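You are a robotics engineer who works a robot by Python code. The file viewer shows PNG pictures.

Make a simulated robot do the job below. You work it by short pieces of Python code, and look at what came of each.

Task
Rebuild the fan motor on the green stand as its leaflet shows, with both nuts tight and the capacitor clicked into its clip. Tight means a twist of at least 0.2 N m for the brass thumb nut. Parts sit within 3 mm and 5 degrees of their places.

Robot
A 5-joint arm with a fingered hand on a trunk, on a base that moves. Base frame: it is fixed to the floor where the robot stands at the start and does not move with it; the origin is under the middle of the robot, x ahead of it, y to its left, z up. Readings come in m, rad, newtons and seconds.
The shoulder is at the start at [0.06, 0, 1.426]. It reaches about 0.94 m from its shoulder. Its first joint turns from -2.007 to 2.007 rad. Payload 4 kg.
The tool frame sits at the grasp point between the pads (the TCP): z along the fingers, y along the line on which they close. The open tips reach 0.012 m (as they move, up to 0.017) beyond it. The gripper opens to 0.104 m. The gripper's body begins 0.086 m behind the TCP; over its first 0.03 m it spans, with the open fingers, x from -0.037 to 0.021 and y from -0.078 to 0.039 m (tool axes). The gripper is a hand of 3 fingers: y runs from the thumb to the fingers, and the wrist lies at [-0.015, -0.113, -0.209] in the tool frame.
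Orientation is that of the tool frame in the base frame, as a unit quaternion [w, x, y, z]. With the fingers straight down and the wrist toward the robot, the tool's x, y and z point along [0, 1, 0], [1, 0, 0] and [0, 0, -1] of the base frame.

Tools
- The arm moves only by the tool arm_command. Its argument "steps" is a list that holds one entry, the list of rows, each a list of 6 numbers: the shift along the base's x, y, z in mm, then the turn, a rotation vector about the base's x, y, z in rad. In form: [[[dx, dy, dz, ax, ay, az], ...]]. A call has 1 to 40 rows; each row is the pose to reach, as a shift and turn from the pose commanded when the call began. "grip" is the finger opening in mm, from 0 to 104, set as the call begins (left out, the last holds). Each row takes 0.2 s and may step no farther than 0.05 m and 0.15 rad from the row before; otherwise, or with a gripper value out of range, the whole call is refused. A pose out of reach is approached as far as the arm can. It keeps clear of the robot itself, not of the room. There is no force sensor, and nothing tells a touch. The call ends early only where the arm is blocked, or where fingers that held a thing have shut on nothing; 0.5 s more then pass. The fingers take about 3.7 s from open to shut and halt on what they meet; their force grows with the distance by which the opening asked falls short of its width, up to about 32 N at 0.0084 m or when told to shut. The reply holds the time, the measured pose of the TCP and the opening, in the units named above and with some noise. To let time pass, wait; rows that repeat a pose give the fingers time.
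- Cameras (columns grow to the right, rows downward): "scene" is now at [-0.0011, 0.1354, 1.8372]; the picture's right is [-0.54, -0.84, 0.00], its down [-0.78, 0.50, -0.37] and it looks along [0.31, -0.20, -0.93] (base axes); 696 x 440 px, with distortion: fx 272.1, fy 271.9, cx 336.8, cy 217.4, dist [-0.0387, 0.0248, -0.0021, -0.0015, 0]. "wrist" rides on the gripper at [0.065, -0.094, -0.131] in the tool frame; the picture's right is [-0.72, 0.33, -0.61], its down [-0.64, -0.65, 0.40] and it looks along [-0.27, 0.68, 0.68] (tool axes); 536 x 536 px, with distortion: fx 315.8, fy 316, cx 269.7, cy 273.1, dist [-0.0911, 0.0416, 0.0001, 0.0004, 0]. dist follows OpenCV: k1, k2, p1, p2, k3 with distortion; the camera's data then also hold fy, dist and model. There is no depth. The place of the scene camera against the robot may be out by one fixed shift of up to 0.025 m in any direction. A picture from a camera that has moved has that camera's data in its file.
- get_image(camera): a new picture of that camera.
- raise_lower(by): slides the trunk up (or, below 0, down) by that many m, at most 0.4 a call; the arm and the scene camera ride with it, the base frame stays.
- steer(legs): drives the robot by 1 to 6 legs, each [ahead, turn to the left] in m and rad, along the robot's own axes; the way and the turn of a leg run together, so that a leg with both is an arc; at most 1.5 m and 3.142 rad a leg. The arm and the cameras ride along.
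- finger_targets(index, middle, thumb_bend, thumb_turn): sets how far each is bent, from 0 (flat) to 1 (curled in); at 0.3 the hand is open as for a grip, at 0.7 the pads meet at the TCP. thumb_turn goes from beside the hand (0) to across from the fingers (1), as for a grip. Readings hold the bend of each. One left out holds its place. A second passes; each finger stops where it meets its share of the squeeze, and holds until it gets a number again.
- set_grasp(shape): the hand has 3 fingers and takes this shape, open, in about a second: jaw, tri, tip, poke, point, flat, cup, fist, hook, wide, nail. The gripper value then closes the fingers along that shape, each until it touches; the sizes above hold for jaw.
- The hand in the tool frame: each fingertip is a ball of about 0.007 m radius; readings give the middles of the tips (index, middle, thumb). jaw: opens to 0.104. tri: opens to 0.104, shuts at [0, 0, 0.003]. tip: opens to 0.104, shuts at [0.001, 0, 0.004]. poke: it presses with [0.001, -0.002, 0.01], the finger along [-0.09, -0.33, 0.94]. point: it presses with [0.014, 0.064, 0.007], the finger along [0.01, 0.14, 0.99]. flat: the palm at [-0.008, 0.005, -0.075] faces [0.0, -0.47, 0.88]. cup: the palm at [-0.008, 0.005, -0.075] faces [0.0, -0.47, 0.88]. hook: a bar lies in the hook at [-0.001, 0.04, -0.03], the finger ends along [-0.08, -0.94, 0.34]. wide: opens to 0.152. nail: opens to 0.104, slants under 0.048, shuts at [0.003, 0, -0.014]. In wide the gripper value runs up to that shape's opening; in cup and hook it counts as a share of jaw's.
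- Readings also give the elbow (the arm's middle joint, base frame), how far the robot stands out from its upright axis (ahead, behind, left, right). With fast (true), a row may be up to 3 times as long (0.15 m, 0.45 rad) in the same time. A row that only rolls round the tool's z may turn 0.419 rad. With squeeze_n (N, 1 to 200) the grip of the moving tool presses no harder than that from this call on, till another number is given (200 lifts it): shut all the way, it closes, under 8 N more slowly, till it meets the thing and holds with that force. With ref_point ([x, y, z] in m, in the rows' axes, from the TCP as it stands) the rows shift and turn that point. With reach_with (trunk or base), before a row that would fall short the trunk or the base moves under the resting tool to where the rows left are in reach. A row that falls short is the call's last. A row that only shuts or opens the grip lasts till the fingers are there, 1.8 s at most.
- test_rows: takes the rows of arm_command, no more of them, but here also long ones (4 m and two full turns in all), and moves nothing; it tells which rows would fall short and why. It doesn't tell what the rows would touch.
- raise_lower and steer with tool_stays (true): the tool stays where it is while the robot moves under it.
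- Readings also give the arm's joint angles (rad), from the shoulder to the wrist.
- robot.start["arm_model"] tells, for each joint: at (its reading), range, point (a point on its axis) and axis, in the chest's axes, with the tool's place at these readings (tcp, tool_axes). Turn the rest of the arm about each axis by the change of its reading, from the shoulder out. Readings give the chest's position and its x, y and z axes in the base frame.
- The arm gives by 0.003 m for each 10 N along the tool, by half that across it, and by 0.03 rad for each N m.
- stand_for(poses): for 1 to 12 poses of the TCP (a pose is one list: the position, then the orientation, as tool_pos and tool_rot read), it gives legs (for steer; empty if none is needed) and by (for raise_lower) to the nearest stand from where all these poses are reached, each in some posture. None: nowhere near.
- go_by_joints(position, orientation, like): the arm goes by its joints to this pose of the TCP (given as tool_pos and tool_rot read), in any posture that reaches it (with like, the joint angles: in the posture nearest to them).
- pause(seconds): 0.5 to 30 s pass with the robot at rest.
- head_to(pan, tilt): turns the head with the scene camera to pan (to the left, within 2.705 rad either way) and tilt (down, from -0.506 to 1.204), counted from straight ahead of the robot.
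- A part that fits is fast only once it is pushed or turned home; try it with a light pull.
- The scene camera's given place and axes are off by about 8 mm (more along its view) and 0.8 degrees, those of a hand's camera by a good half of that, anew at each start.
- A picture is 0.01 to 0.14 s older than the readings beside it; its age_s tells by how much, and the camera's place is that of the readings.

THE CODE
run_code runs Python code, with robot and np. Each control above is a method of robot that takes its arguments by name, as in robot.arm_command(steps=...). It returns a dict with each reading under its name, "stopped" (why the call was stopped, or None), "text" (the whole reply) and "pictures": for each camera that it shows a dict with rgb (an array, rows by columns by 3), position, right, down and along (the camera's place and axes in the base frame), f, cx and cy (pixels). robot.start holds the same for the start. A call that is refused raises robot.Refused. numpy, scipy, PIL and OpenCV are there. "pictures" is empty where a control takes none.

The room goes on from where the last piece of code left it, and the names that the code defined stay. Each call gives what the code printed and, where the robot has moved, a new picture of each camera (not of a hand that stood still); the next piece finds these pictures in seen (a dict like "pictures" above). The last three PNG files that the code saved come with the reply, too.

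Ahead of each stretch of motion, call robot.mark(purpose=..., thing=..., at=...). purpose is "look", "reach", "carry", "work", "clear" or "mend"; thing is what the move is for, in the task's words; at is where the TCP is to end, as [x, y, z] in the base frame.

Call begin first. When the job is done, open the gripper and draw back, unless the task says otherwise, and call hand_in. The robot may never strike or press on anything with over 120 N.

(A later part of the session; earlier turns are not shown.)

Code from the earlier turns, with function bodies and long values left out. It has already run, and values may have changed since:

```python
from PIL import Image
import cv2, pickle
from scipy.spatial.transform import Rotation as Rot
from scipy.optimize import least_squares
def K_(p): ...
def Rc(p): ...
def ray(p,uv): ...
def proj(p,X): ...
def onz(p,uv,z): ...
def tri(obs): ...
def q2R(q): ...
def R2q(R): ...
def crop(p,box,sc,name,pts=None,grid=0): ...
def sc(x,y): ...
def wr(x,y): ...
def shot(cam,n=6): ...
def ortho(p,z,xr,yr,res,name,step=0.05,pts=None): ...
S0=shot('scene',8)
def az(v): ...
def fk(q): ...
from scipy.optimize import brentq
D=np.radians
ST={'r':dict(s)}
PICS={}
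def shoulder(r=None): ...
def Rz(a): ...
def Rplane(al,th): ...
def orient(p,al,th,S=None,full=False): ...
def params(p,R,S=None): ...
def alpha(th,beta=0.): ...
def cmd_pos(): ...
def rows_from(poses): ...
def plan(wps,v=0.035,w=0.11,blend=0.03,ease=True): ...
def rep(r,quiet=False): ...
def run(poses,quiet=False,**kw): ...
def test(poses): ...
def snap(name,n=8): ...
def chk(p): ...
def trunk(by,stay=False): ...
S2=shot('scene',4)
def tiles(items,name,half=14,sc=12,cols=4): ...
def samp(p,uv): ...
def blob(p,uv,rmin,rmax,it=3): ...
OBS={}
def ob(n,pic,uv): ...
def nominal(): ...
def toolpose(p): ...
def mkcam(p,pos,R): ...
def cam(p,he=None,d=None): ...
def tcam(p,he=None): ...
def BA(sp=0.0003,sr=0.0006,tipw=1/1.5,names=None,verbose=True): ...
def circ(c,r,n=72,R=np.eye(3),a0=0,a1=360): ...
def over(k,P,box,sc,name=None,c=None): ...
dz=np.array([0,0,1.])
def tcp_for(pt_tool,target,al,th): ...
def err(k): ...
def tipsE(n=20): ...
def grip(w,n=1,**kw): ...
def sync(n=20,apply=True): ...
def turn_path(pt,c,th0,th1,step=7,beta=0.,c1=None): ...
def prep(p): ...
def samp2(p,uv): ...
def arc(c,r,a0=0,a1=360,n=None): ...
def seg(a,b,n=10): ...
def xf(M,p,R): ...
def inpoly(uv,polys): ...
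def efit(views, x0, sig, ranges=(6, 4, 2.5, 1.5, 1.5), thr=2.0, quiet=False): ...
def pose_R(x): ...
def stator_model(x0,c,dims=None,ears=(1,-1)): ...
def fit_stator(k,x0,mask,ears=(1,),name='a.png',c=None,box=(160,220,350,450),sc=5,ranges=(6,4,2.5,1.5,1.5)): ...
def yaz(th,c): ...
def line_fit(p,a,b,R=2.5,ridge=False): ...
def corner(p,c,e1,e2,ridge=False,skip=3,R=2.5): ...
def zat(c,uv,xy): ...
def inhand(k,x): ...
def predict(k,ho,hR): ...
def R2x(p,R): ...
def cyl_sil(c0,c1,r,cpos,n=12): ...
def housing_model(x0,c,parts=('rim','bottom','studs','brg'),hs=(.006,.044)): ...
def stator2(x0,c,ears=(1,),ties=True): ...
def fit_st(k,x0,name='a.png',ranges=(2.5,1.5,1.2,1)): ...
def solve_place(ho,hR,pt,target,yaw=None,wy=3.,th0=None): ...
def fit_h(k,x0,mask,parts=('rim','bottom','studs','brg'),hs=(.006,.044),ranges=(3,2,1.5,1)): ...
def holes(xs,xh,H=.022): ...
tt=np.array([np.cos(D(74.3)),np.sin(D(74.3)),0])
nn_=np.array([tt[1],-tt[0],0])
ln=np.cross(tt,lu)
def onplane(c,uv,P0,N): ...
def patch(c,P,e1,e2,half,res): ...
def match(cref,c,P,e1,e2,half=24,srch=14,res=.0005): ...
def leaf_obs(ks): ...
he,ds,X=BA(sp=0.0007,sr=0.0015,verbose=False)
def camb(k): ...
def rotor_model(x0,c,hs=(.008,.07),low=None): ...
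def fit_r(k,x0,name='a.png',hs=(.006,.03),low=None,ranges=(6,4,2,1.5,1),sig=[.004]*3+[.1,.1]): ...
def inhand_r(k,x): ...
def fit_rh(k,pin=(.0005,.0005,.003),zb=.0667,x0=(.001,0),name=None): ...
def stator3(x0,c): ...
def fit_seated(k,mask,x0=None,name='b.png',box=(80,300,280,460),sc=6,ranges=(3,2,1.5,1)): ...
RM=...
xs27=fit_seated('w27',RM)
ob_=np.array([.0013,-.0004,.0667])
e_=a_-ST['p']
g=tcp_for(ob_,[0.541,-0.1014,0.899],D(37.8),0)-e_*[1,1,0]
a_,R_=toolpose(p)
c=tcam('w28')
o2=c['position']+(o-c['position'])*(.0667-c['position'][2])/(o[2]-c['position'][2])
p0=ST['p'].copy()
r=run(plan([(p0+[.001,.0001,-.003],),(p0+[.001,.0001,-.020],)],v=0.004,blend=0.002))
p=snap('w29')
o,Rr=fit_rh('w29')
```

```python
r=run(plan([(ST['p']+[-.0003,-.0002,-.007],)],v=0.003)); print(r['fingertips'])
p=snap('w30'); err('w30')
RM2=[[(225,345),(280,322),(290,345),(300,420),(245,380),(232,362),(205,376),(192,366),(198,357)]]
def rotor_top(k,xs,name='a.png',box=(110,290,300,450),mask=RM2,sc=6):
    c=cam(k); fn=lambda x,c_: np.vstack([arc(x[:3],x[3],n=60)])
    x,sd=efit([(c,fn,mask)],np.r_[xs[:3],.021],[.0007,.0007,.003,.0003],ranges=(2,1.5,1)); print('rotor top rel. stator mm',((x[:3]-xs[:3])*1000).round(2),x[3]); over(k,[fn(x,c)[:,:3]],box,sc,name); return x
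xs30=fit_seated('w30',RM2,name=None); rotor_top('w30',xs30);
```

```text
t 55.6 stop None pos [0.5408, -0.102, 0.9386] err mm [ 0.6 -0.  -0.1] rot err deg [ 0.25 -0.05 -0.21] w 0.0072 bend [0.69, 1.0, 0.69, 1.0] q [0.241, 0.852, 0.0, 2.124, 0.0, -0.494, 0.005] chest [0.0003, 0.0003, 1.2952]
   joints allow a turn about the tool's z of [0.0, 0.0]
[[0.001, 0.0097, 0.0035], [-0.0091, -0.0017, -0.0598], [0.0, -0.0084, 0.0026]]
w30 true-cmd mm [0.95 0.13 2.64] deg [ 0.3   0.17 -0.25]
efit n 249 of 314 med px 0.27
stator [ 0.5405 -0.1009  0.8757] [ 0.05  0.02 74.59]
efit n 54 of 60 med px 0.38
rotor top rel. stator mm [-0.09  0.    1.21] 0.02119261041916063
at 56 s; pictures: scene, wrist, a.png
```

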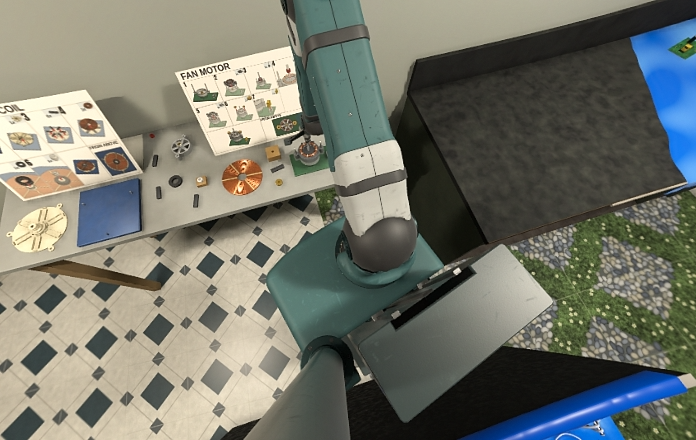

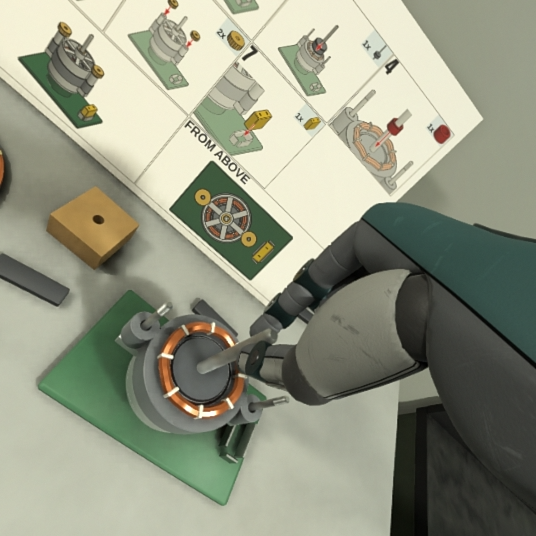

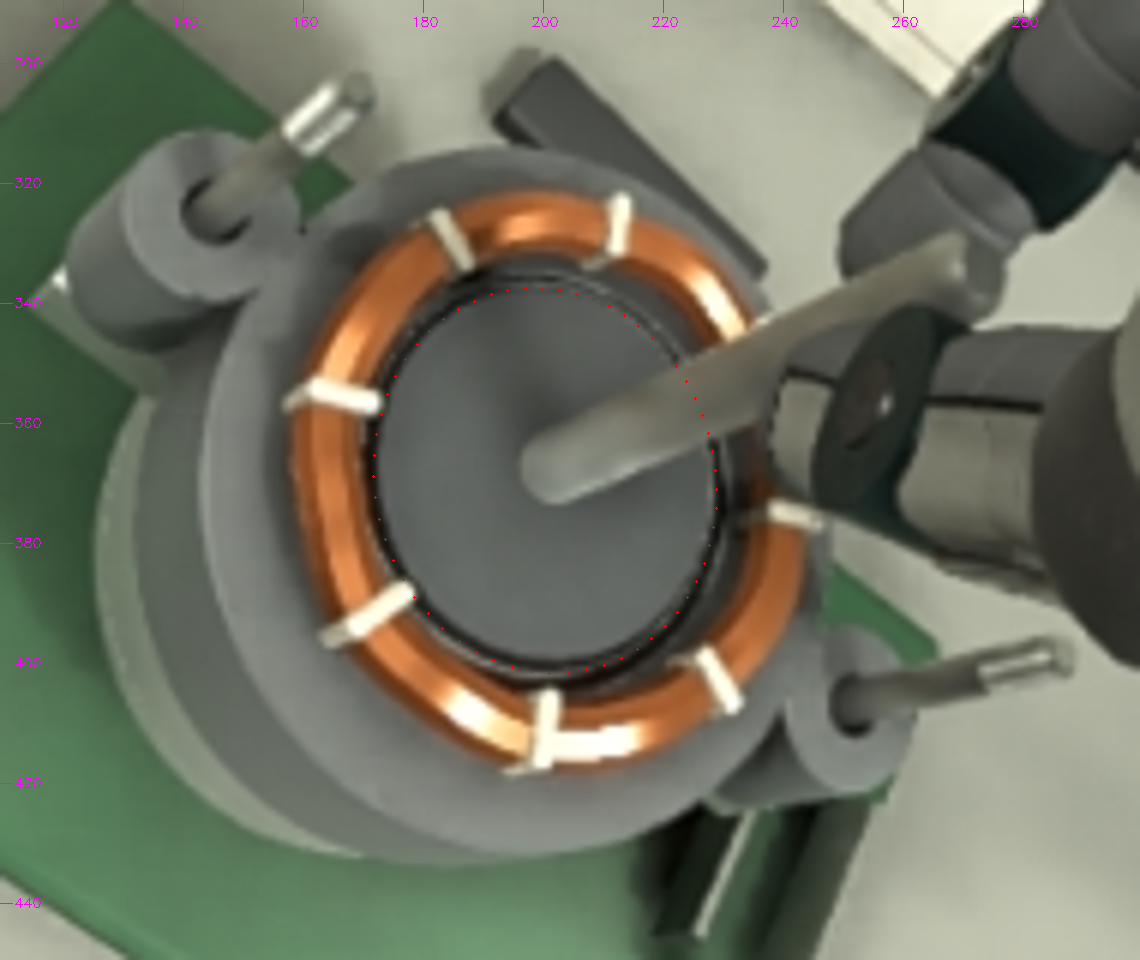

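```python
robot.mark(purpose='clear',thing='rotor',at=(ST['p']+[0,0,.06]).tolist())
p0=ST['p'].copy()
P=[(p0+[0,0,-.0012],ST['R'])]*4+plan([(p0+[0,0,.06],)],v=0.02)
r=run(P,grip=34); p=snap('w31'); err('w31')
xs31=fit_seated('w31',[],name=None); rotor_top('w31',xs31,box=(80,300,280,460),mask=[])
S3=shot('scene',4)
crop(PICS['w16'],(0,0,140,120),9,'b.png',grid=10)
Image.fromarray(np.hstack([crop(PICS['w26'],(0,0,130,130),6,None,grid=10),crop(S3,(110,105,210,183),10,None,grid=10)])).save('c.png')
```

```text
t 57.6 stop None pos [0.5406, -0.1026, 0.9975] err mm [ 0.4 -0.6 -1.2] rot err deg [ 0.  -0.1 -0.3] w 0.0352 bend [0.57, 0.93, 0.57, 1.0] q [0.241, 0.679, 0.0, 2.187, 0.0, -0.384, 0.003] chest [-0.0001, 0.0003, 1.2952]
   joints allow a turn about the tool's z of [0.0, 0.0]
w31 true-cmd mm [1.12 0.43 0.26] deg [ 0.28  0.03 -0.21]
efit n 280 of 314 med px 0.23
stator [ 0.5409 -0.0996  0.8756] [ 0.17 -0.02 74.71]
efit n 56 of 60 med px 0.23
rotor top rel. stator mm [0.52 0.03 0.59] 0.02076510144033688
at 58 s; pictures: scene, wrist, a.png, b.png, c.png
```

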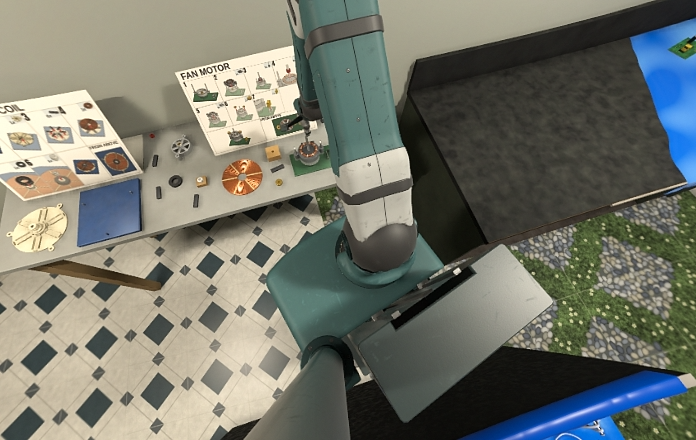

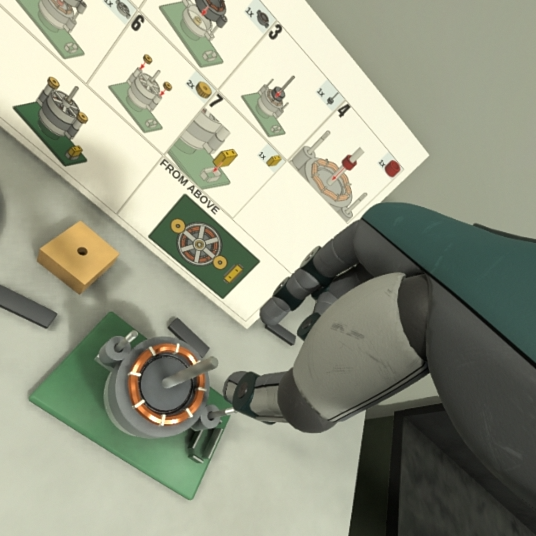

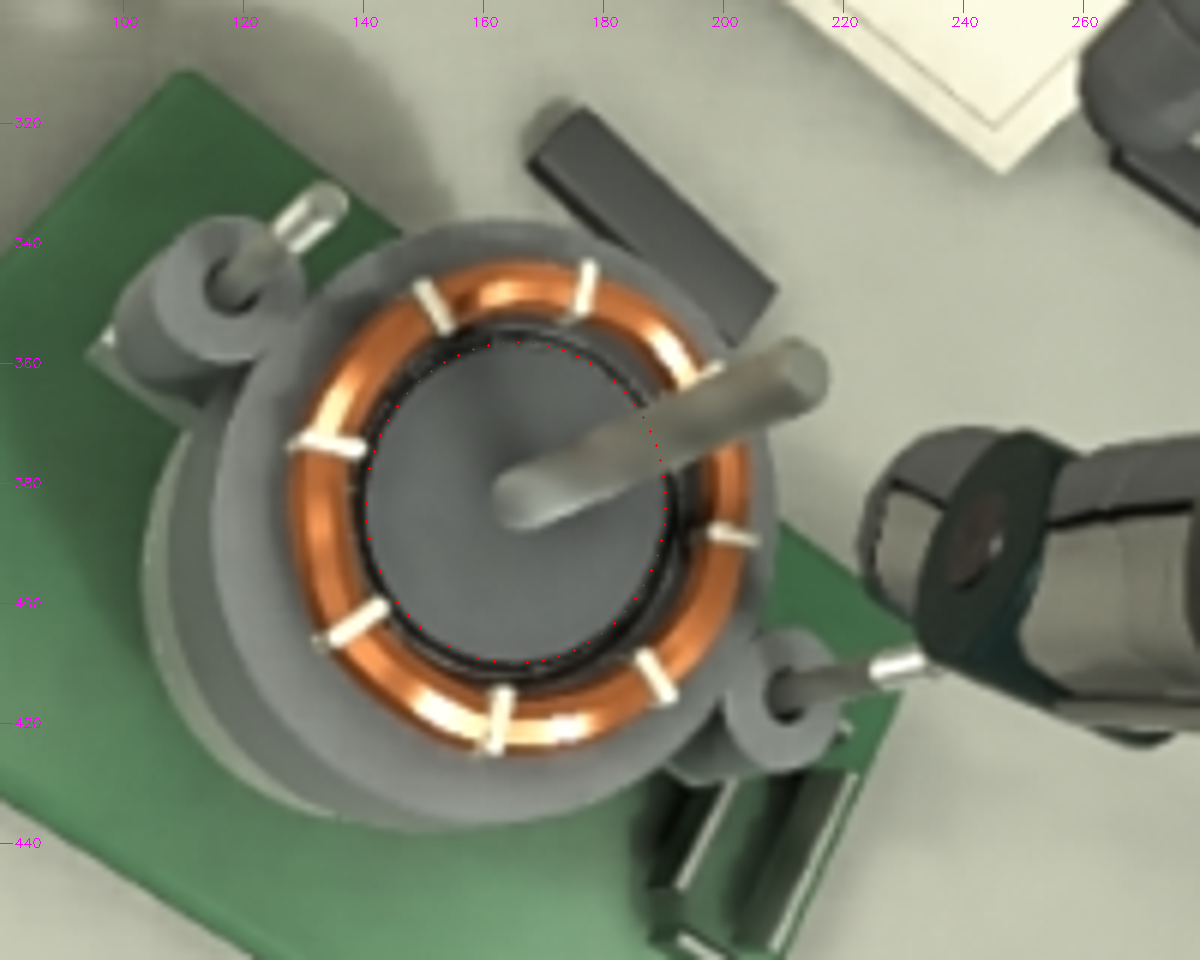

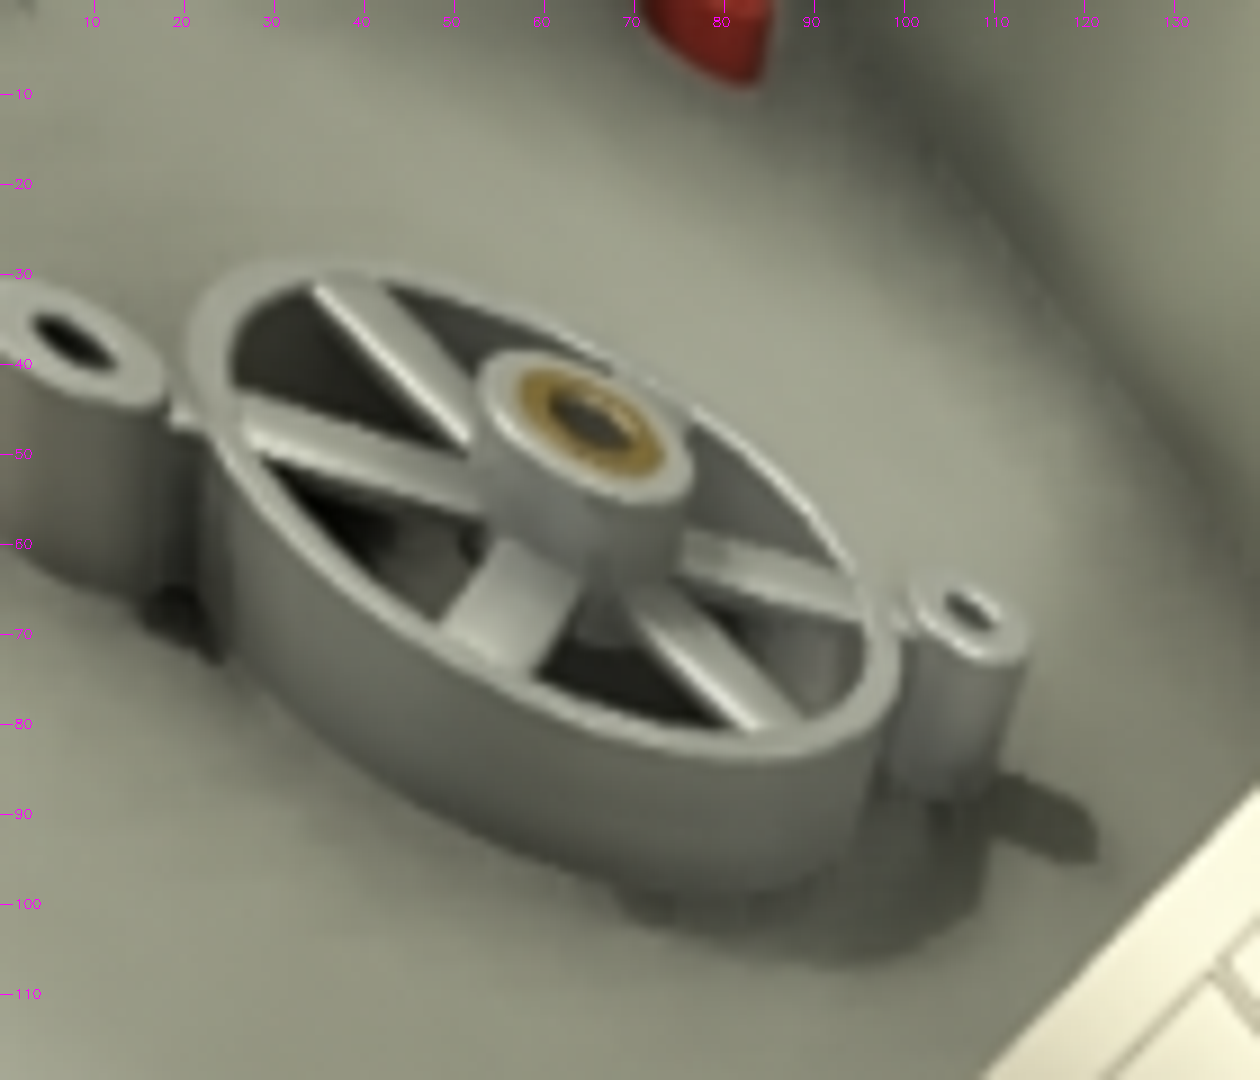

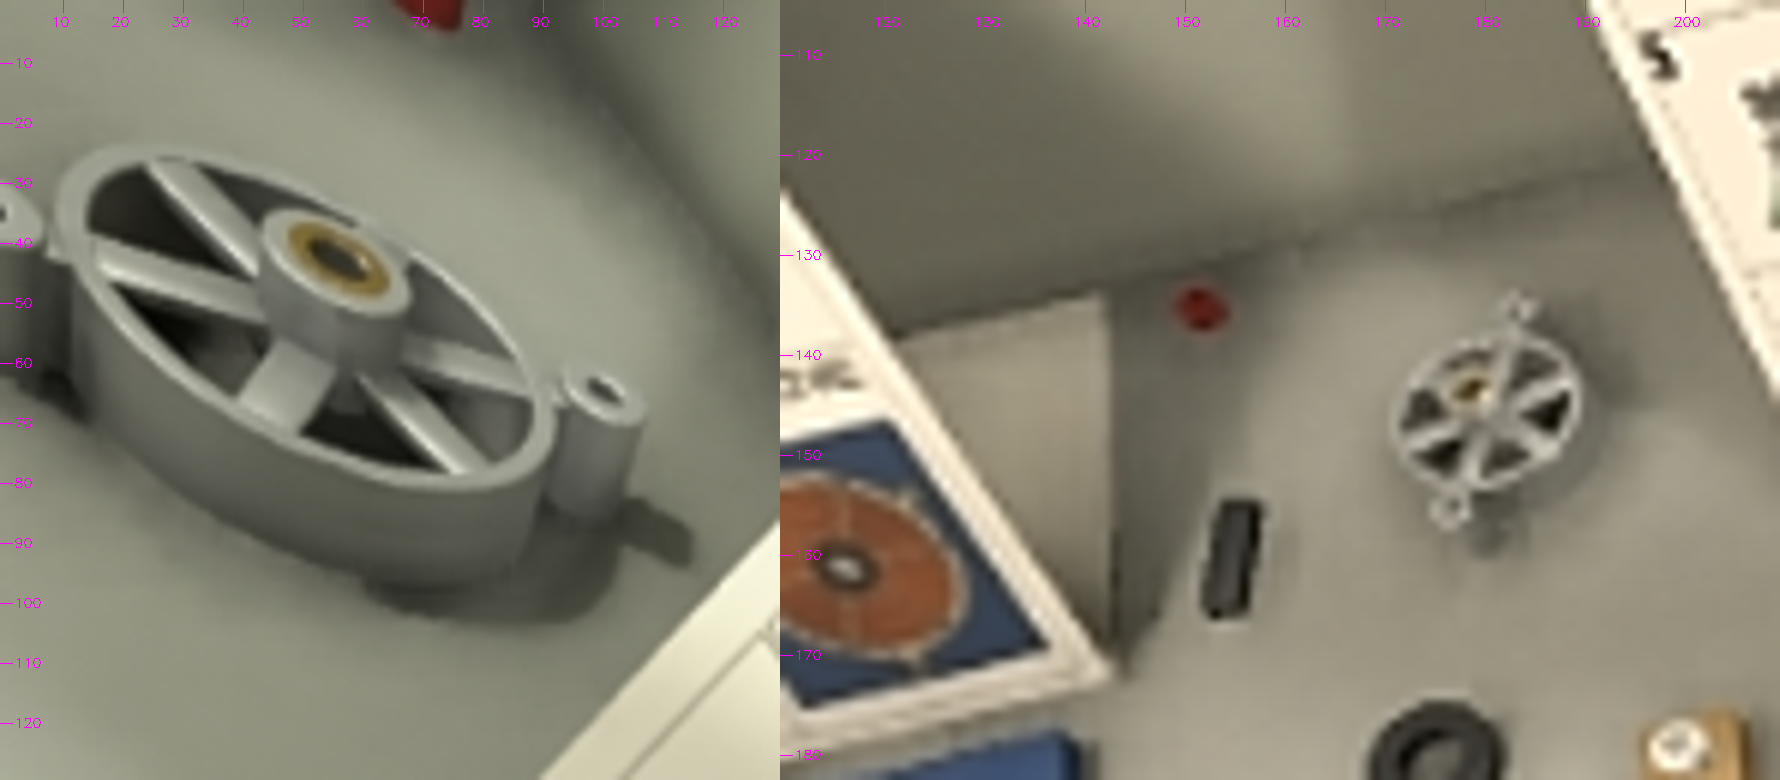

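```python
c16=camb('w16')
for z in(0.824,0.827,0.83):
    a=onz(c16,(7.8,37.6),z);b=onz(c16,(107.5,67.5),z);print(z,a,b,np.linalg.norm(a-b),az(b-a),(a+b)/2)
Lbl=onplane(c16,(65,168.5),X['Lbr'],ln); LbrO=onplane(c16,(321.5,470),X['Lbr'],ln); LtrO=onplane(cam('w31'),(428.5,154),X['Lbr'],ln); print(Lbl,LbrO,LtrO)
print('block hole',tri([(cam('w31'),(82.5,251)),(cam('w30'),(98,219))]))
crop(S3,(0,30,360,290),4,'a.png',grid=20);
```

```text
0.824 [0.827  0.3291 0.824 ] [0.9046 0.2755 0.824 ] 0.09430577436944595 -34.62899093025293 [0.8658 0.3023 0.824 ]
0.827 [0.8239 0.3262 0.827 ] [0.9006 0.2733 0.827 ] 0.09324560249388755 -34.62899093025296 [0.8622 0.2998 0.827 ]
0.83 [0.8208 0.3234 0.83  ] [0.8966 0.271  0.83  ] 0.09218543061832928 -34.62899093025298 [0.8587 0.2972 0.83  ]
[0.7684 0.208  0.7955] [ 0.6607 -0.202   0.808 ] [ 0.8067 -0.2368  1.0672]
block hole (array([0.644 , 0.0068, 0.8258]), [array([0.5, 0.2]), array([-0.6, -0.3])])
at 58 s; pictures: a.png
```

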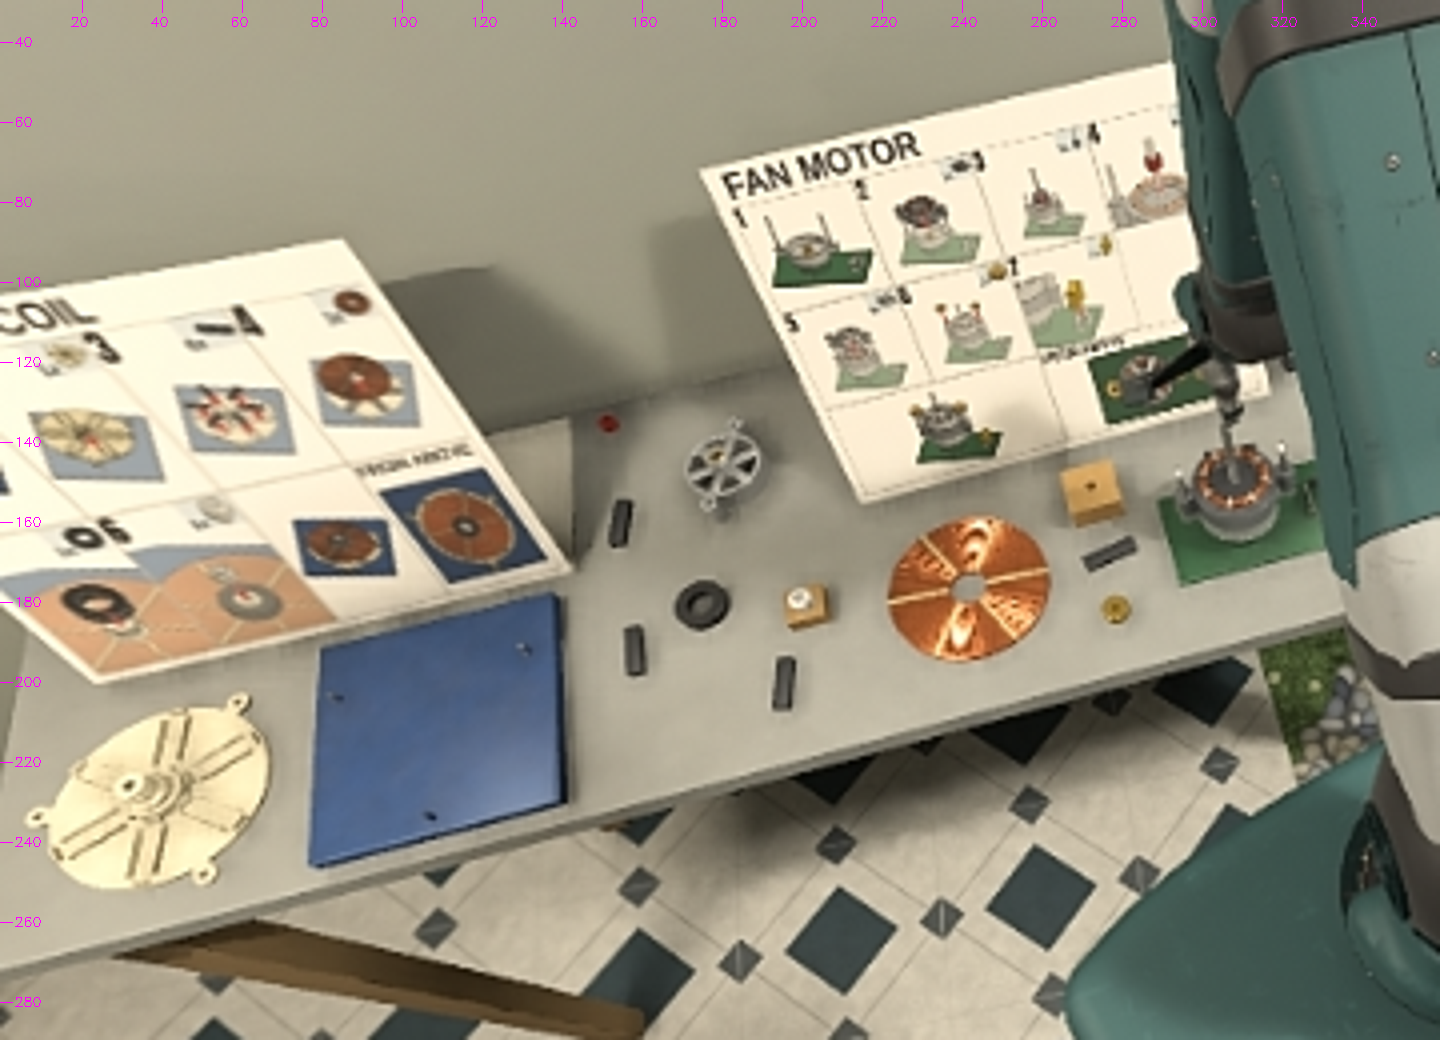

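```python
LP=np.array([X[n] for n in X if n.startswith('lf') and len(OBS[n])>3]+[X['Lbr'],X['Ltr'],X['Gbr']]); Lc=LP.mean(0); ln2=np.linalg.svd(LP-Lc)[2][2]; print(ln,ln2,((LP-Lc)@ln2*1000).round(1))
Lbl=onplane(c16,(65,168.5),Lc,ln2); print(Lbl)
EBa=onz(c16,(7.8,37.6),.825);EBb=onz(c16,(107.5,67.5),.825);EB=(EBa+EBb)/2
KP=[(EBa,(176.3,155.3)),(EBb,(183.2,135.5)),([0.6437,0.006,0.826],(272.3,151.2)),([0.5198,0.0453,0.8144],(278.5,181.5)),([0.8067,-0.2368,1.0672],None),([.5415,-.1003,.874],(308.3,148.5)),(Lbl,(215,155.5)),(LbrO,(317.3,128.3))]
KP=[k for k in KP if k[1]]
def fS(h): return np.r_[(proj(cam(S3,h),[k[0] for k in KP])-[k[1] for k in KP]).ravel()/.5,(proj(cam(S2,h),[[0.8067,-0.2368,1.0672],X['nutF']])-[(302,43),(338.5,99)]).ravel()/1.,h[:3]/.02,h[3:]/.014]
o=least_squares(fS,np.zeros(6),x_scale=.01); HS=o.x; print(HS,o.fun.round(1)); cS=cam(S3,HS); cS0=cam(S0,HS)
def nt(p): return np.round([p[0]*nn_[0]+p[1]*nn_[1],p[0]*tt[0]+p[1]*tt[1]],3)
ZT=0.802
SP=onz(cS,(151.6,135.5),ZT+.006); print('spacer',SP,nt(SP),'from wrist',onz(c16,(78,7),ZT))
for n,uv,z in[('coil leaflet br',(143,172),ZT),('its foot rear',(142,133.5),ZT),('its top',(85.5,89),1.067),('wall',(165,128),ZT),('edge',(200,220),ZT),('edge',(320,186),ZT),('fan top l',(174,72),1.067)]: q=onz(cS,uv,z); print(n,q,nt(q))
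c0=camb('w0')
for uv in[(185,417),(200,425),(214,421)]: q=onz(c0,uv,ZT-.07); print('leg top',q,nt(q))
for uv in[(54,444),(68,445)]: q=onz(c0,uv,0); print('rear leg',q,nt(q))
for n,uv in[('left leg',(171,290)),('rear thing',(480,343)),('rear thing',(245,418)),('bed',(445,264))]: q=onz(cS0,uv,0); print(n,q,nt(q))
for name,c_ in(('spacer',SP),):
    for g_ in (10,25,35):
        R=Rz(D(g_))@Rplane(D(37),0); print(g_,robot.stand_for(poses=[list(map(float,list(c_)+R2q(R)))])['text'])
```

```text
[ 0.8333 -0.2342 -0.5008] [-0.8404  0.211   0.4992] [-0.2 -0.5 -0.7 -0.4 -1.2 -0.7  0.4  0.2  0.2 -0.1  0.3  0.3 -0.   1.4  1.2]
[0.7611 0.2035 0.8054]
[ 0.0181  0.0239  0.0115  0.0133 -0.0075 -0.0079] [ 0.1 -0.5 -0.7 -0.4  0.5 -0.5  0.7 -0.8  0.7  2.4  0.2 -0.   0.4 -0.3 -2.7  0.1 -0.8 -0.1  0.9  1.2  0.6  1.  -0.5 -0.6]
spacer [0.9891 0.3863 0.808 ] [0.848 0.64 ] from wrist [0.9869 0.3823 0.802 ]
coil leaflet br [0.8419 0.4694 0.802 ] [0.684 0.68 ]
its foot rear [1.0272 0.4186 0.802 ] [0.876 0.681]
its top [0.9746 0.4297 1.067 ] [0.822 0.677]
wall [1.0042 0.3289 0.802 ] [0.878 0.588]
edge [0.5359 0.3541 0.802 ] [0.42  0.486]
edge [ 0.4278 -0.0757  0.802 ] [0.432 0.043]
fan top l [0.9027 0.1718 1.067 ] [0.823 0.41 ]
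leg top [ 0.3946 -0.2814  0.732 ] [ 0.456 -0.164]
leg top [ 0.3832 -0.3014  0.732 ] [ 0.45  -0.186]
leg top [ 0.3878 -0.3275  0.732 ] [ 0.462 -0.21 ]
rear leg [ 0.7308 -0.4308  0.    ] [ 0.82  -0.217]
rear leg [ 0.7245 -0.4699  0.    ] [ 0.825 -0.256]
left leg [0.756  0.9377 0.    ] [0.474 1.107]
rear thing [-0.5599 -0.5667  0.    ] [-0.386 -0.697]
rear thing [-0.1465  0.819   0.    ] [-0.363  0.749]
bed [-0.0638 -0.705   0.    ] [ 0.129 -0.696]
10 legs: [[0.0, 0.675], [0.4802, 0.0], [0.0, -0.937]]
by: 0.0
25 legs: [[0.0, 0.321], [0.4743, 0.0], [0.0, -0.321]]
by: 0.0
35 legs: [[0.375, 0.0], [0.0, -0.262]]
by: -0.2
at 58 s; pictures: scene, wrist
```

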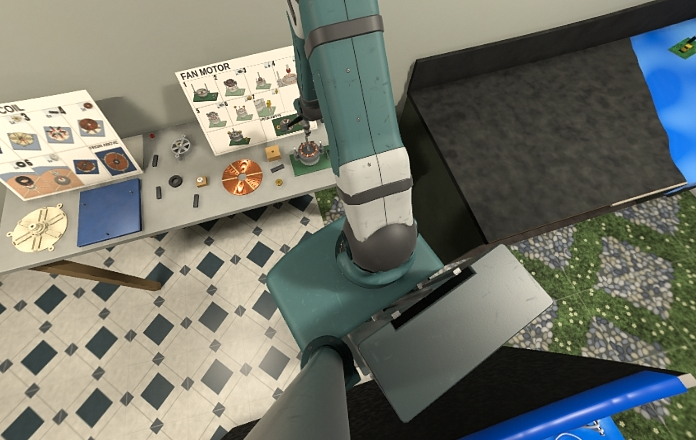

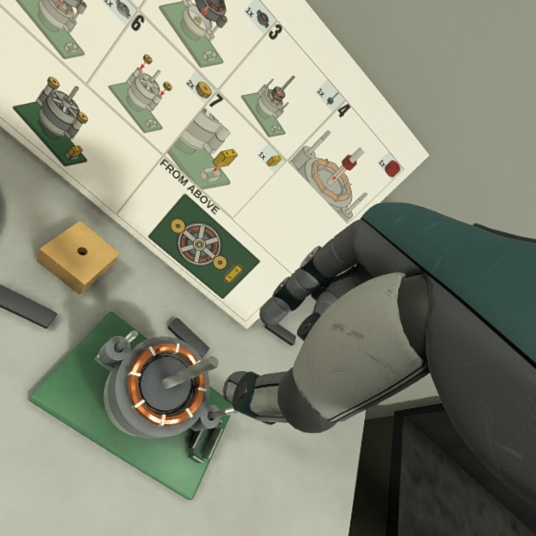

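```python
for ang in(-75,-88,-98):
  for th in(-45,-20):
    u=np.array([np.cos(D(ang)),np.sin(D(ang)),0]); q=ST['S']*[1,1,0]+0.37*u
    um=np.array([np.cos(D(ang/2)),np.sin(D(ang/2)),0])
    P=plan([(ST['S']*[1,1,0]+.45*um+[0,0,1.0],),(q+[0,0,1.0],alpha(D(th)),D(th)),(q+[0,0,.88],)],v=0.04); t=robot.test_rows(steps=[rows_from(P)])['text']; print(ang,th,len(P),t.split('\n')[0][:400])
```

```text
-75 -45 21 would fall short: row 13, 14, 15, 16 (row 13: joint 3 at its end (1 is at the shoulder); short by 0.03 m and 0.07 rad; another posture of the arm reaches the last pose; with reach_with the robot looks for a place from which the rows are in reach)
-75 -20 20 would fall short: row 14 (row 14: joint 3 at its end (1 is at the shoulder); short by 0.031 m and 0.052 rad; another posture of the arm reaches the last pose; with reach_with the robot looks for a place from which the rows are in reach)
-88 -45 23 would fall short: row 14, 15, 16, 17, 18, 19 (row 14: joint 3 at its end (1 is at the shoulder); short by 0.037 m and 0.07 rad; another posture of the arm reaches the last pose; with reach_with the robot looks for a place from which the rows are in reach)
-88 -20 23 would fall short: row 15, 16 (row 15: joint 3 at its end (1 is at the shoulder); short by 0.01 m and 0.017 rad; another posture of the arm reaches the last pose; with reach_with the robot looks for a place from which the rows are in reach)
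-98 -45 25 would fall short: row 15, 16, 17, 18, 19, 20, 21 (row 15: joint 3 at its end (1 is at the shoulder); short by 0.03 m and 0.052 rad; another posture of the arm reaches the last pose; with reach_with the robot looks for a place from which the rows are in reach)
-98 -20 25 would fall short: row 16, 17, 18, 19 (row 16: joint 3 at its end (1 is at the shoulder); short by 0.029 m and 0.052 rad; another posture of the arm reaches the last pose; with reach_with the robot looks for a place from which the rows are in reach)
at 58 s; pictures: scene, wrist
```

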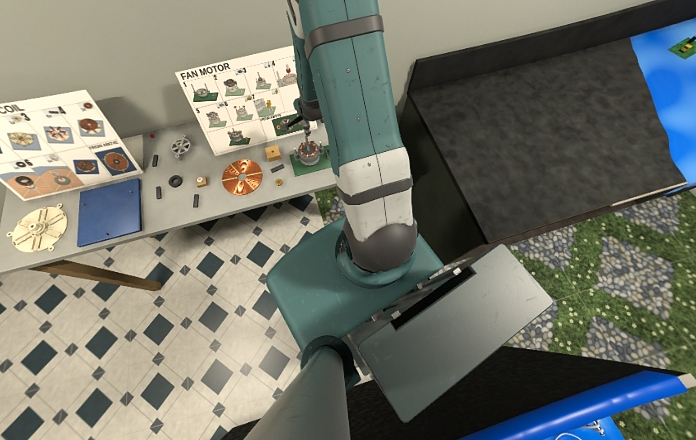

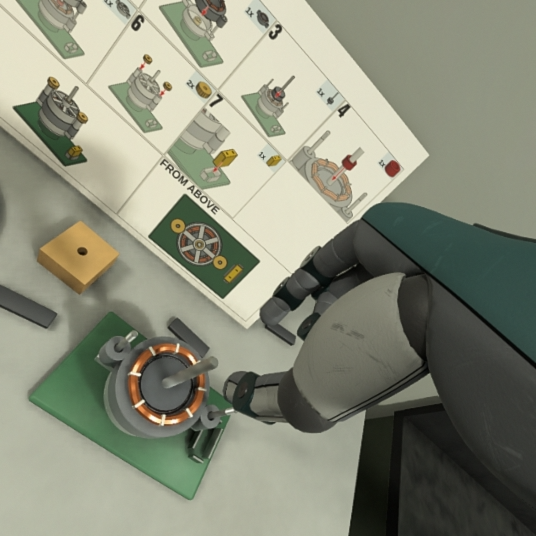

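```python
for ang in(-80,-92):
  for th in(-45,-20):
    u=np.array([np.cos(D(ang)),np.sin(D(ang)),0]); q=ST['S']*[1,1,0]+0.38*u
    um=np.array([np.cos(D(ang/2)),np.sin(D(ang/2)),0])
    P=plan([(ST['S']*[1,1,0]+.45*um+[0,0,.93],),(q+[0,0,.92],alpha(D(th)),D(th)),(q+[0,0,.80],)],v=0.04); t=robot.test_rows(steps=[rows_from(P)])['text']; print(ang,th,len(P),t.split('\n')[0][:400])
CM=np.array([0.5415,-0.1003,0.852])
def subt(S,th=-20):
    al=alpha(D(th)); S=np.r_[S[:2],0]; return np.degrees(orient(CM,al,D(th),S,True)[1]-orient(EB,al,D(th),S,True)[1])
for t_ in(0.30,0.33,0.36):
    n_=brentq(lambda n:subt(n*nn_+t_*tt)+71.1,0.1,0.4); S=n_*nn_+t_*tt; print(t_,round(n_,3),S,np.linalg.norm((CM-S)[:2]),az(CM-S),np.linalg.norm((SP-S)[:2]),az(SP-S),az(EB-S))
def drive(legs,x=(0,0,0),n=12):
    x=np.array(x,float); out=[x.copy()]
    for L,a in legs:
        for i in range(n):
            h=x[2]+a/n/2; k=np.sinc(a/n/2/np.pi); x=x+[L/n*k*np.cos(h),L/n*k*np.sin(h),a/n]; out.append(x.copy())
    return np.array(out)
t_=0.335; n_=brentq(lambda n:subt(n*nn_+t_*tt)+71.1,0.1,0.4); SB=n_*nn_+t_*tt; hB=D(22); B=SB[:2]-0.06*np.array([np.cos(hB),np.sin(hB)])
o=least_squares(lambda v:drive([[v[0],v[2]],[v[1],hB-v[2]]])[-1,:2]-B if False else np.r_[drive([[v[0],v[2]],[v[1],hB-v[2]]])[-1,:2]-B,v[0]-v[1]],[.2,.2,1]); legs=[[o.x[0],o.x[2]],[o.x[1],hB-o.x[2]]]; print(B,legs)
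for x in drive(legs)[::3]:
    M=Rz(x[2]); T=np.r_[x[:2],0]; print(x.round(3),'tcp',nt(T+M@ST['p']),'cam',nt(T+M@PICS['w31']['position']),'rear n',min(nt(T+M@[-.286,.326*e,0])[0] for e in(1,-1)))
```

```text
-80 -45 22 every row is in reach
-80 -20 22 every row is in reach
-92 -45 24 every row is in reach
-92 -20 24 every row is in reach
0.3 0.296 [0.3663 0.2087 0.    ] 0.35517252263575694 -60.44571953144495 0.6476149026104182 15.921551307693173 10.550550692562725
0.33 0.296 [0.3739 0.2377 0.    ] 0.3772936967434395 -63.6192645468759 0.6329221891621711 13.580021522807476 7.403212484342698
0.36 0.298 [0.3846 0.2658 0.    ] 0.3983527485186322 -66.8028731007393 0.6163794350713505 11.270596970175632 4.243852472277532
[0.3198 0.22  ] [[np.float64(0.20082352157368238), np.float64(1.0105611885817234)], [np.float64(0.20082352157368238), np.float64(-0.6265887531429709)]]
[0. 0. 0.] tcp [0.548 0.048] cam [0.451 0.11 ] rear n -0.364
[0.05  0.006 0.253] tcp [0.564 0.203] cam [0.455 0.239] rear n -0.365
[0.096 0.025 0.505] tcp [0.542 0.357] cam [0.427 0.364] rear n -0.347
[0.137 0.054 0.758] tcp [0.482 0.501] cam [0.369 0.479] rear n -0.31
[0.168 0.093 1.011] tcp [0.387 0.625] cam [0.283 0.576] rear n -0.257
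[0.198 0.133 0.854] tcp [0.478 0.626] cam [0.368 0.594] rear n -0.262
[0.234 0.169 0.697] tcp [0.569 0.614] cam [0.455 0.599] rear n -0.251
[0.275 0.198 0.541] tcp [0.656 0.588] cam [0.541 0.591] rear n -0.222
[0.32  0.22  0.384] tcp [0.738 0.548] cam [0.625 0.569] rear n -0.177
at 58 s; pictures: scene, wrist
```

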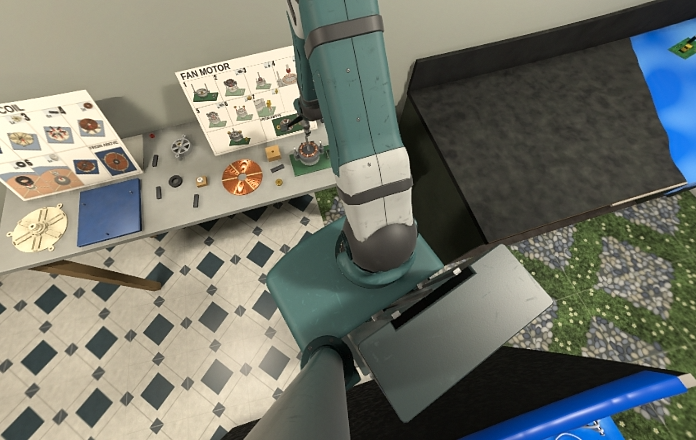

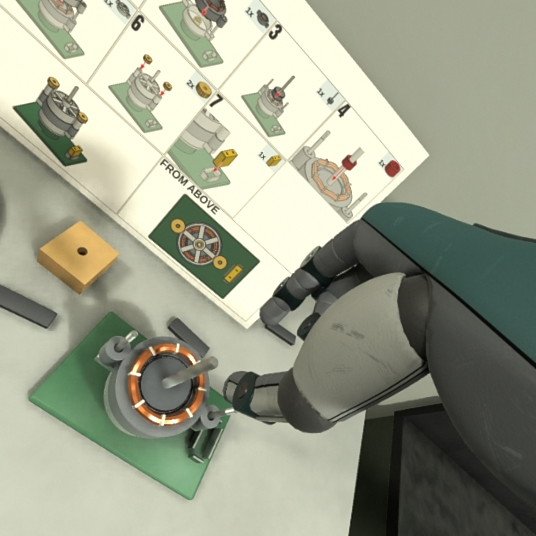

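```python
o=least_squares(lambda v:np.r_[drive([[.04,.08],[v[0],v[2]],[v[1],hB-v[2]-.08]])[-1,:2]-B,v[0]-v[1]],[.2,.2,1]); legs=[[.04,.08],[float(o.x[0]),float(o.x[2])],[float(o.x[1]),float(hB-o.x[2]-.08)]]; print(legs)
robot.mark(purpose='reach',thing='red spacer',at=[0.989,0.386,0.812])
r=trunk(0.08)
r=robot.steer(legs=legs); print(r['text'])
ST['r']={k:v for k,v in r.items() if k!='pictures'}
ST['S']=shoulder(); ST['p']=np.array(r['tool_pos']); ST['R']=q2R(r['tool_rot']); print(ST['S'],SB,subt(ST['S']),cmd_pos(),params(ST['p'],ST['R']))
p=snap('w32'); S4=shot('scene',4); crop(p,(0,0,536,536),2,'a.png',grid=50);
```

```text
[[0.04, 0.08], [0.18376804481233416, 1.0116779810389016], [0.18376804481233416, -0.7077055456001491]]
t 59.1 stop None pos [0.5394, -0.1036, 1.0772] err mm [-0.8 -1.6 -1.5] rot err deg [ 0.18  0.04 -0.3 ] w 0.0352 bend [0.57, 0.93, 0.57, 1.0] q [0.243, 0.681, 0.0, 2.185, 0.0, -0.382, 0.003] chest [-0.0001, 0.0011, 1.3755]
cmd [ 0.5413 -0.1031  1.0779] [ 0.5402 -0.102   1.0787]
t: 64.8
tool_pos: [0.8532, 0.3366, 1.0772]
tool_rot: [0.002, 0.65, 0.76, 0.004]
width: 0.0352
shape: tip
bend: [0.57, 0.93, 0.57, 1.0]
fingertips: [[-0.0002, 0.0238, 0.0043], [-0.0081, -0.003, -0.0472], [0.0006, -0.0256, 0.0035]]
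joint angles: [0.243, 0.679, 0.0, 2.185, 0.0, -0.379, 0.003]
elbow: [0.6111, 0.2811, 1.6159]
trunk travel left (down, up): [-0.888, 0.102]
robot x, y, heading: [0.3161, 0.2216, 0.401]
stands out: [0.591, 0.286, 0.326, 0.326]
chest position: [0.3161, 0.2209, 1.3759]
chest axes: [[0.9206, 0.3904, -0.0005], [-0.3904, 0.9206, 0.0], [0.0005, 0.0002, 1.0]]
head pan, tilt: [-0.567, 1.19]
[0.3713 0.2443 1.3759] [0.3754 0.2425 0.    ] -70.40183927920539 [0.8533 0.337  1.0775] (np.float64(0.654527169613352), 0.0030433071196703967, 0.00034961416633811813)
at 65 s; pictures: scene, wrist, a.png
```

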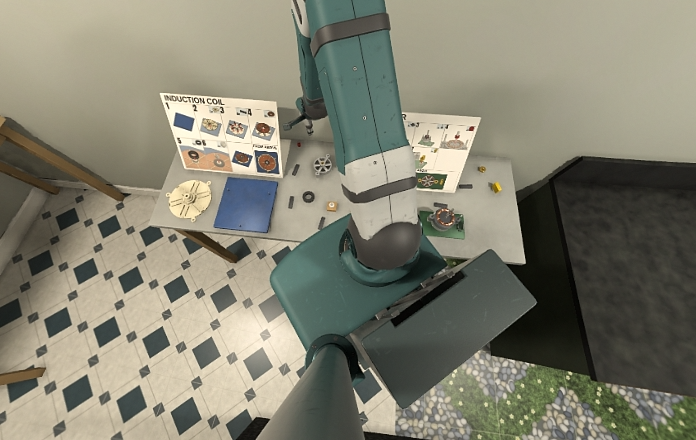

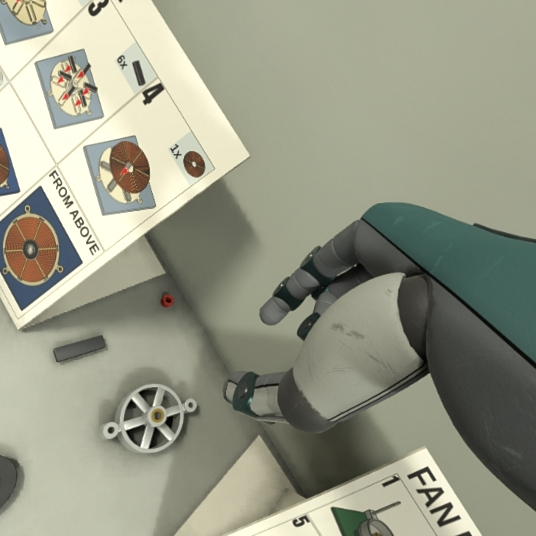

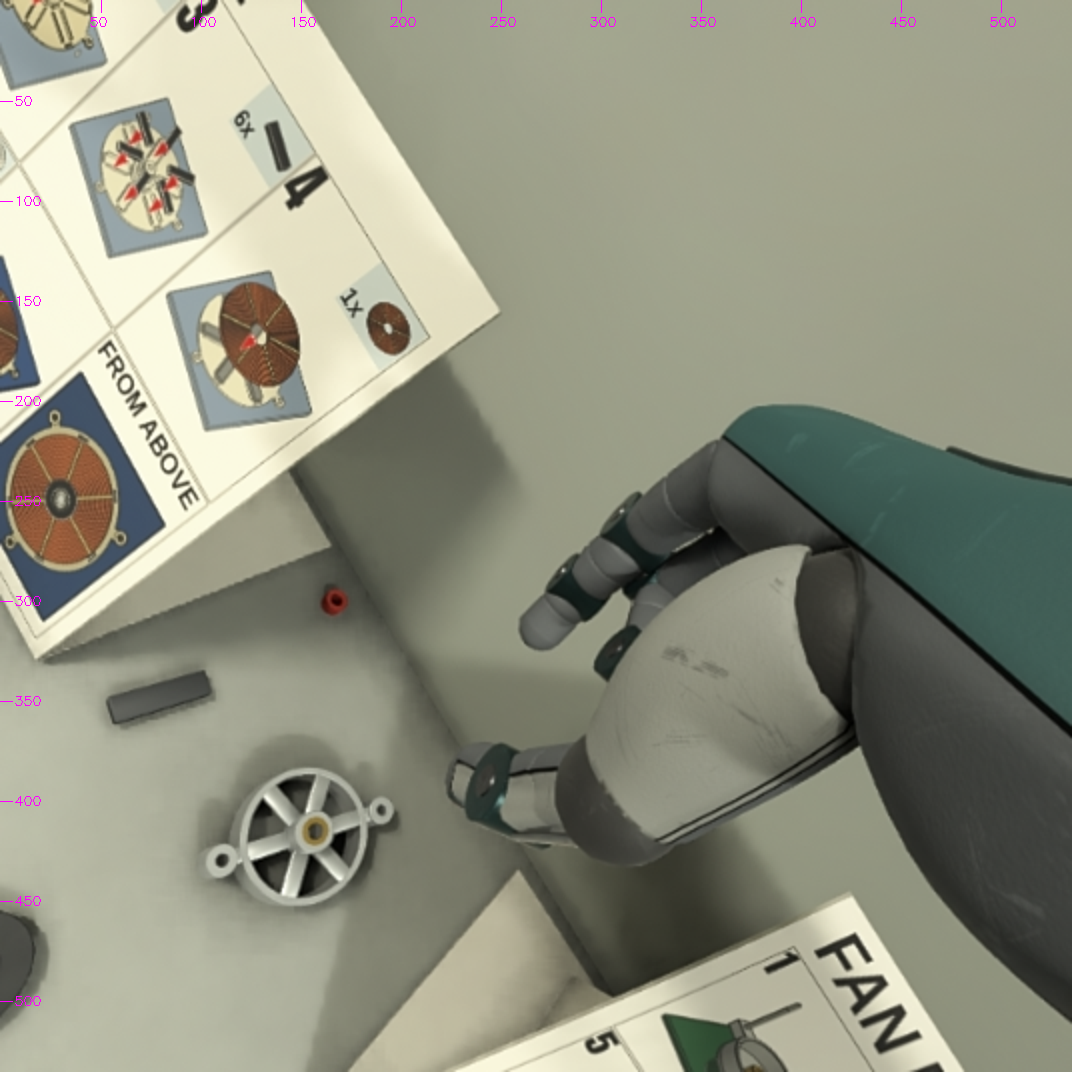

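```python
print(robot.test_rows(steps=[[[0,0,0,0,0,0]]])['text']); print(robot.test_rows(steps=[[[30,0,0,0,0,0]]])['text'][-120:])
def resync():
    r=ST['r']; ST['S']=shoulder(); pf,Rf=fk(r['joint angles']); Cx=np.array(r['chest axes']).T
    ST['R']=Rot.from_matrix([Cx@Rf,q2R(r['tool_rot'])]).mean().as_matrix(); ST['p']=cmd_pos(); print('resync',ST['p'],np.degrees(params(ST['p'],ST['R'])).round(2),ST['S'])
resync()
c=cam('w32')
ha=blob('w32',(110.5,430),1.5,5)[0]; hb=blob('w32',(190.5,405),1.5,4.5)[0]
for z in(.822,.825,.828):
    a=onz(c,ha,z);b=onz(c,hb,z);print(z,a,b,np.linalg.norm(a-b),az(b-a))
print(tri([(c,ha),(c16,(7.8,37.6))]),tri([(c,hb),(c16,(107.5,67.5))]))
for n,uv,z in[('spacer top',(168,300.5),ZT+.012),('rear edge',(170,280),ZT),('rear edge',(225,362),ZT),('foot',(165,272),ZT),('foot',(25,329),ZT),('coil top',(249,156),1.067),('fan top',(424,446),1.067),('fan foot',(259,435),ZT)]: q=onz(c,uv,z); print(n,q,nt(q))
for uv in[(10,415),(150,442)]: q=onz(c0,uv,0); print('skirting at floor',q,nt(q))
crop(PICS['w32'],(90,260,230,470),6,'a.png',grid=10); crop(S4,(0,60,696,330),2,'b.png',grid=20);
```

```text
every row is in reach
fingertips at the last pose, as now bent (base frame): [[0.877, 0.341, 1.074], [0.851, 0.329, 1.124], [0.828, 0.333, 1.074]]
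ertips at the last pose, as now bent (base frame): [[0.907, 0.341, 1.074], [0.881, 0.329, 1.124], [0.858, 0.333, 1.074]]
resync [0.8533 0.337  1.0775] [37.55  0.22 -0.03] [0.3713 0.2443 1.3759]
0.822 [0.8287 0.3277 0.822 ] [0.9065 0.2737 0.822 ] 0.09474459207137344 -34.78516372344931
0.825 [0.8281 0.3282 0.825 ] [0.9053 0.2746 0.825 ] 0.0940068625739422 -34.785163723449266
0.828 [0.8275 0.3287 0.828 ] [0.9041 0.2754 0.828 ] 0.09326913307651089 -34.78516372344931
(array([0.8276, 0.3286, 0.8242]), [array([-0.9,  0.2]), array([1.1, 0.2])]) (array([0.9049, 0.275 , 0.8245]), [array([-0.6,  0.1]), array([ 0.7, -0. ])])
spacer top [0.992 0.387 0.814] [0.85  0.641]
rear edge [1.0258 0.4075 0.802 ] [0.877 0.67 ]
rear edge [0.9962 0.2635 0.802 ] [0.888 0.523]
foot [1.029  0.4213 0.802 ] [0.877 0.684]
foot [0.847  0.4676 0.802 ] [0.689 0.679]
coil top [0.9844 0.4313 1.067 ] [0.831 0.682]
fan top [0.9083 0.1703 1.067 ] [0.828 0.41 ]
fan foot [0.951  0.1566 0.802 ] [0.873 0.408]
skirting at floor [ 0.8258 -0.3138  0.    ] [ 0.88  -0.079]
skirting at floor [ 0.7132 -0.7544  0.    ] [ 0.891 -0.533]
at 65 s; pictures: scene, wrist, a.png, b.png
```

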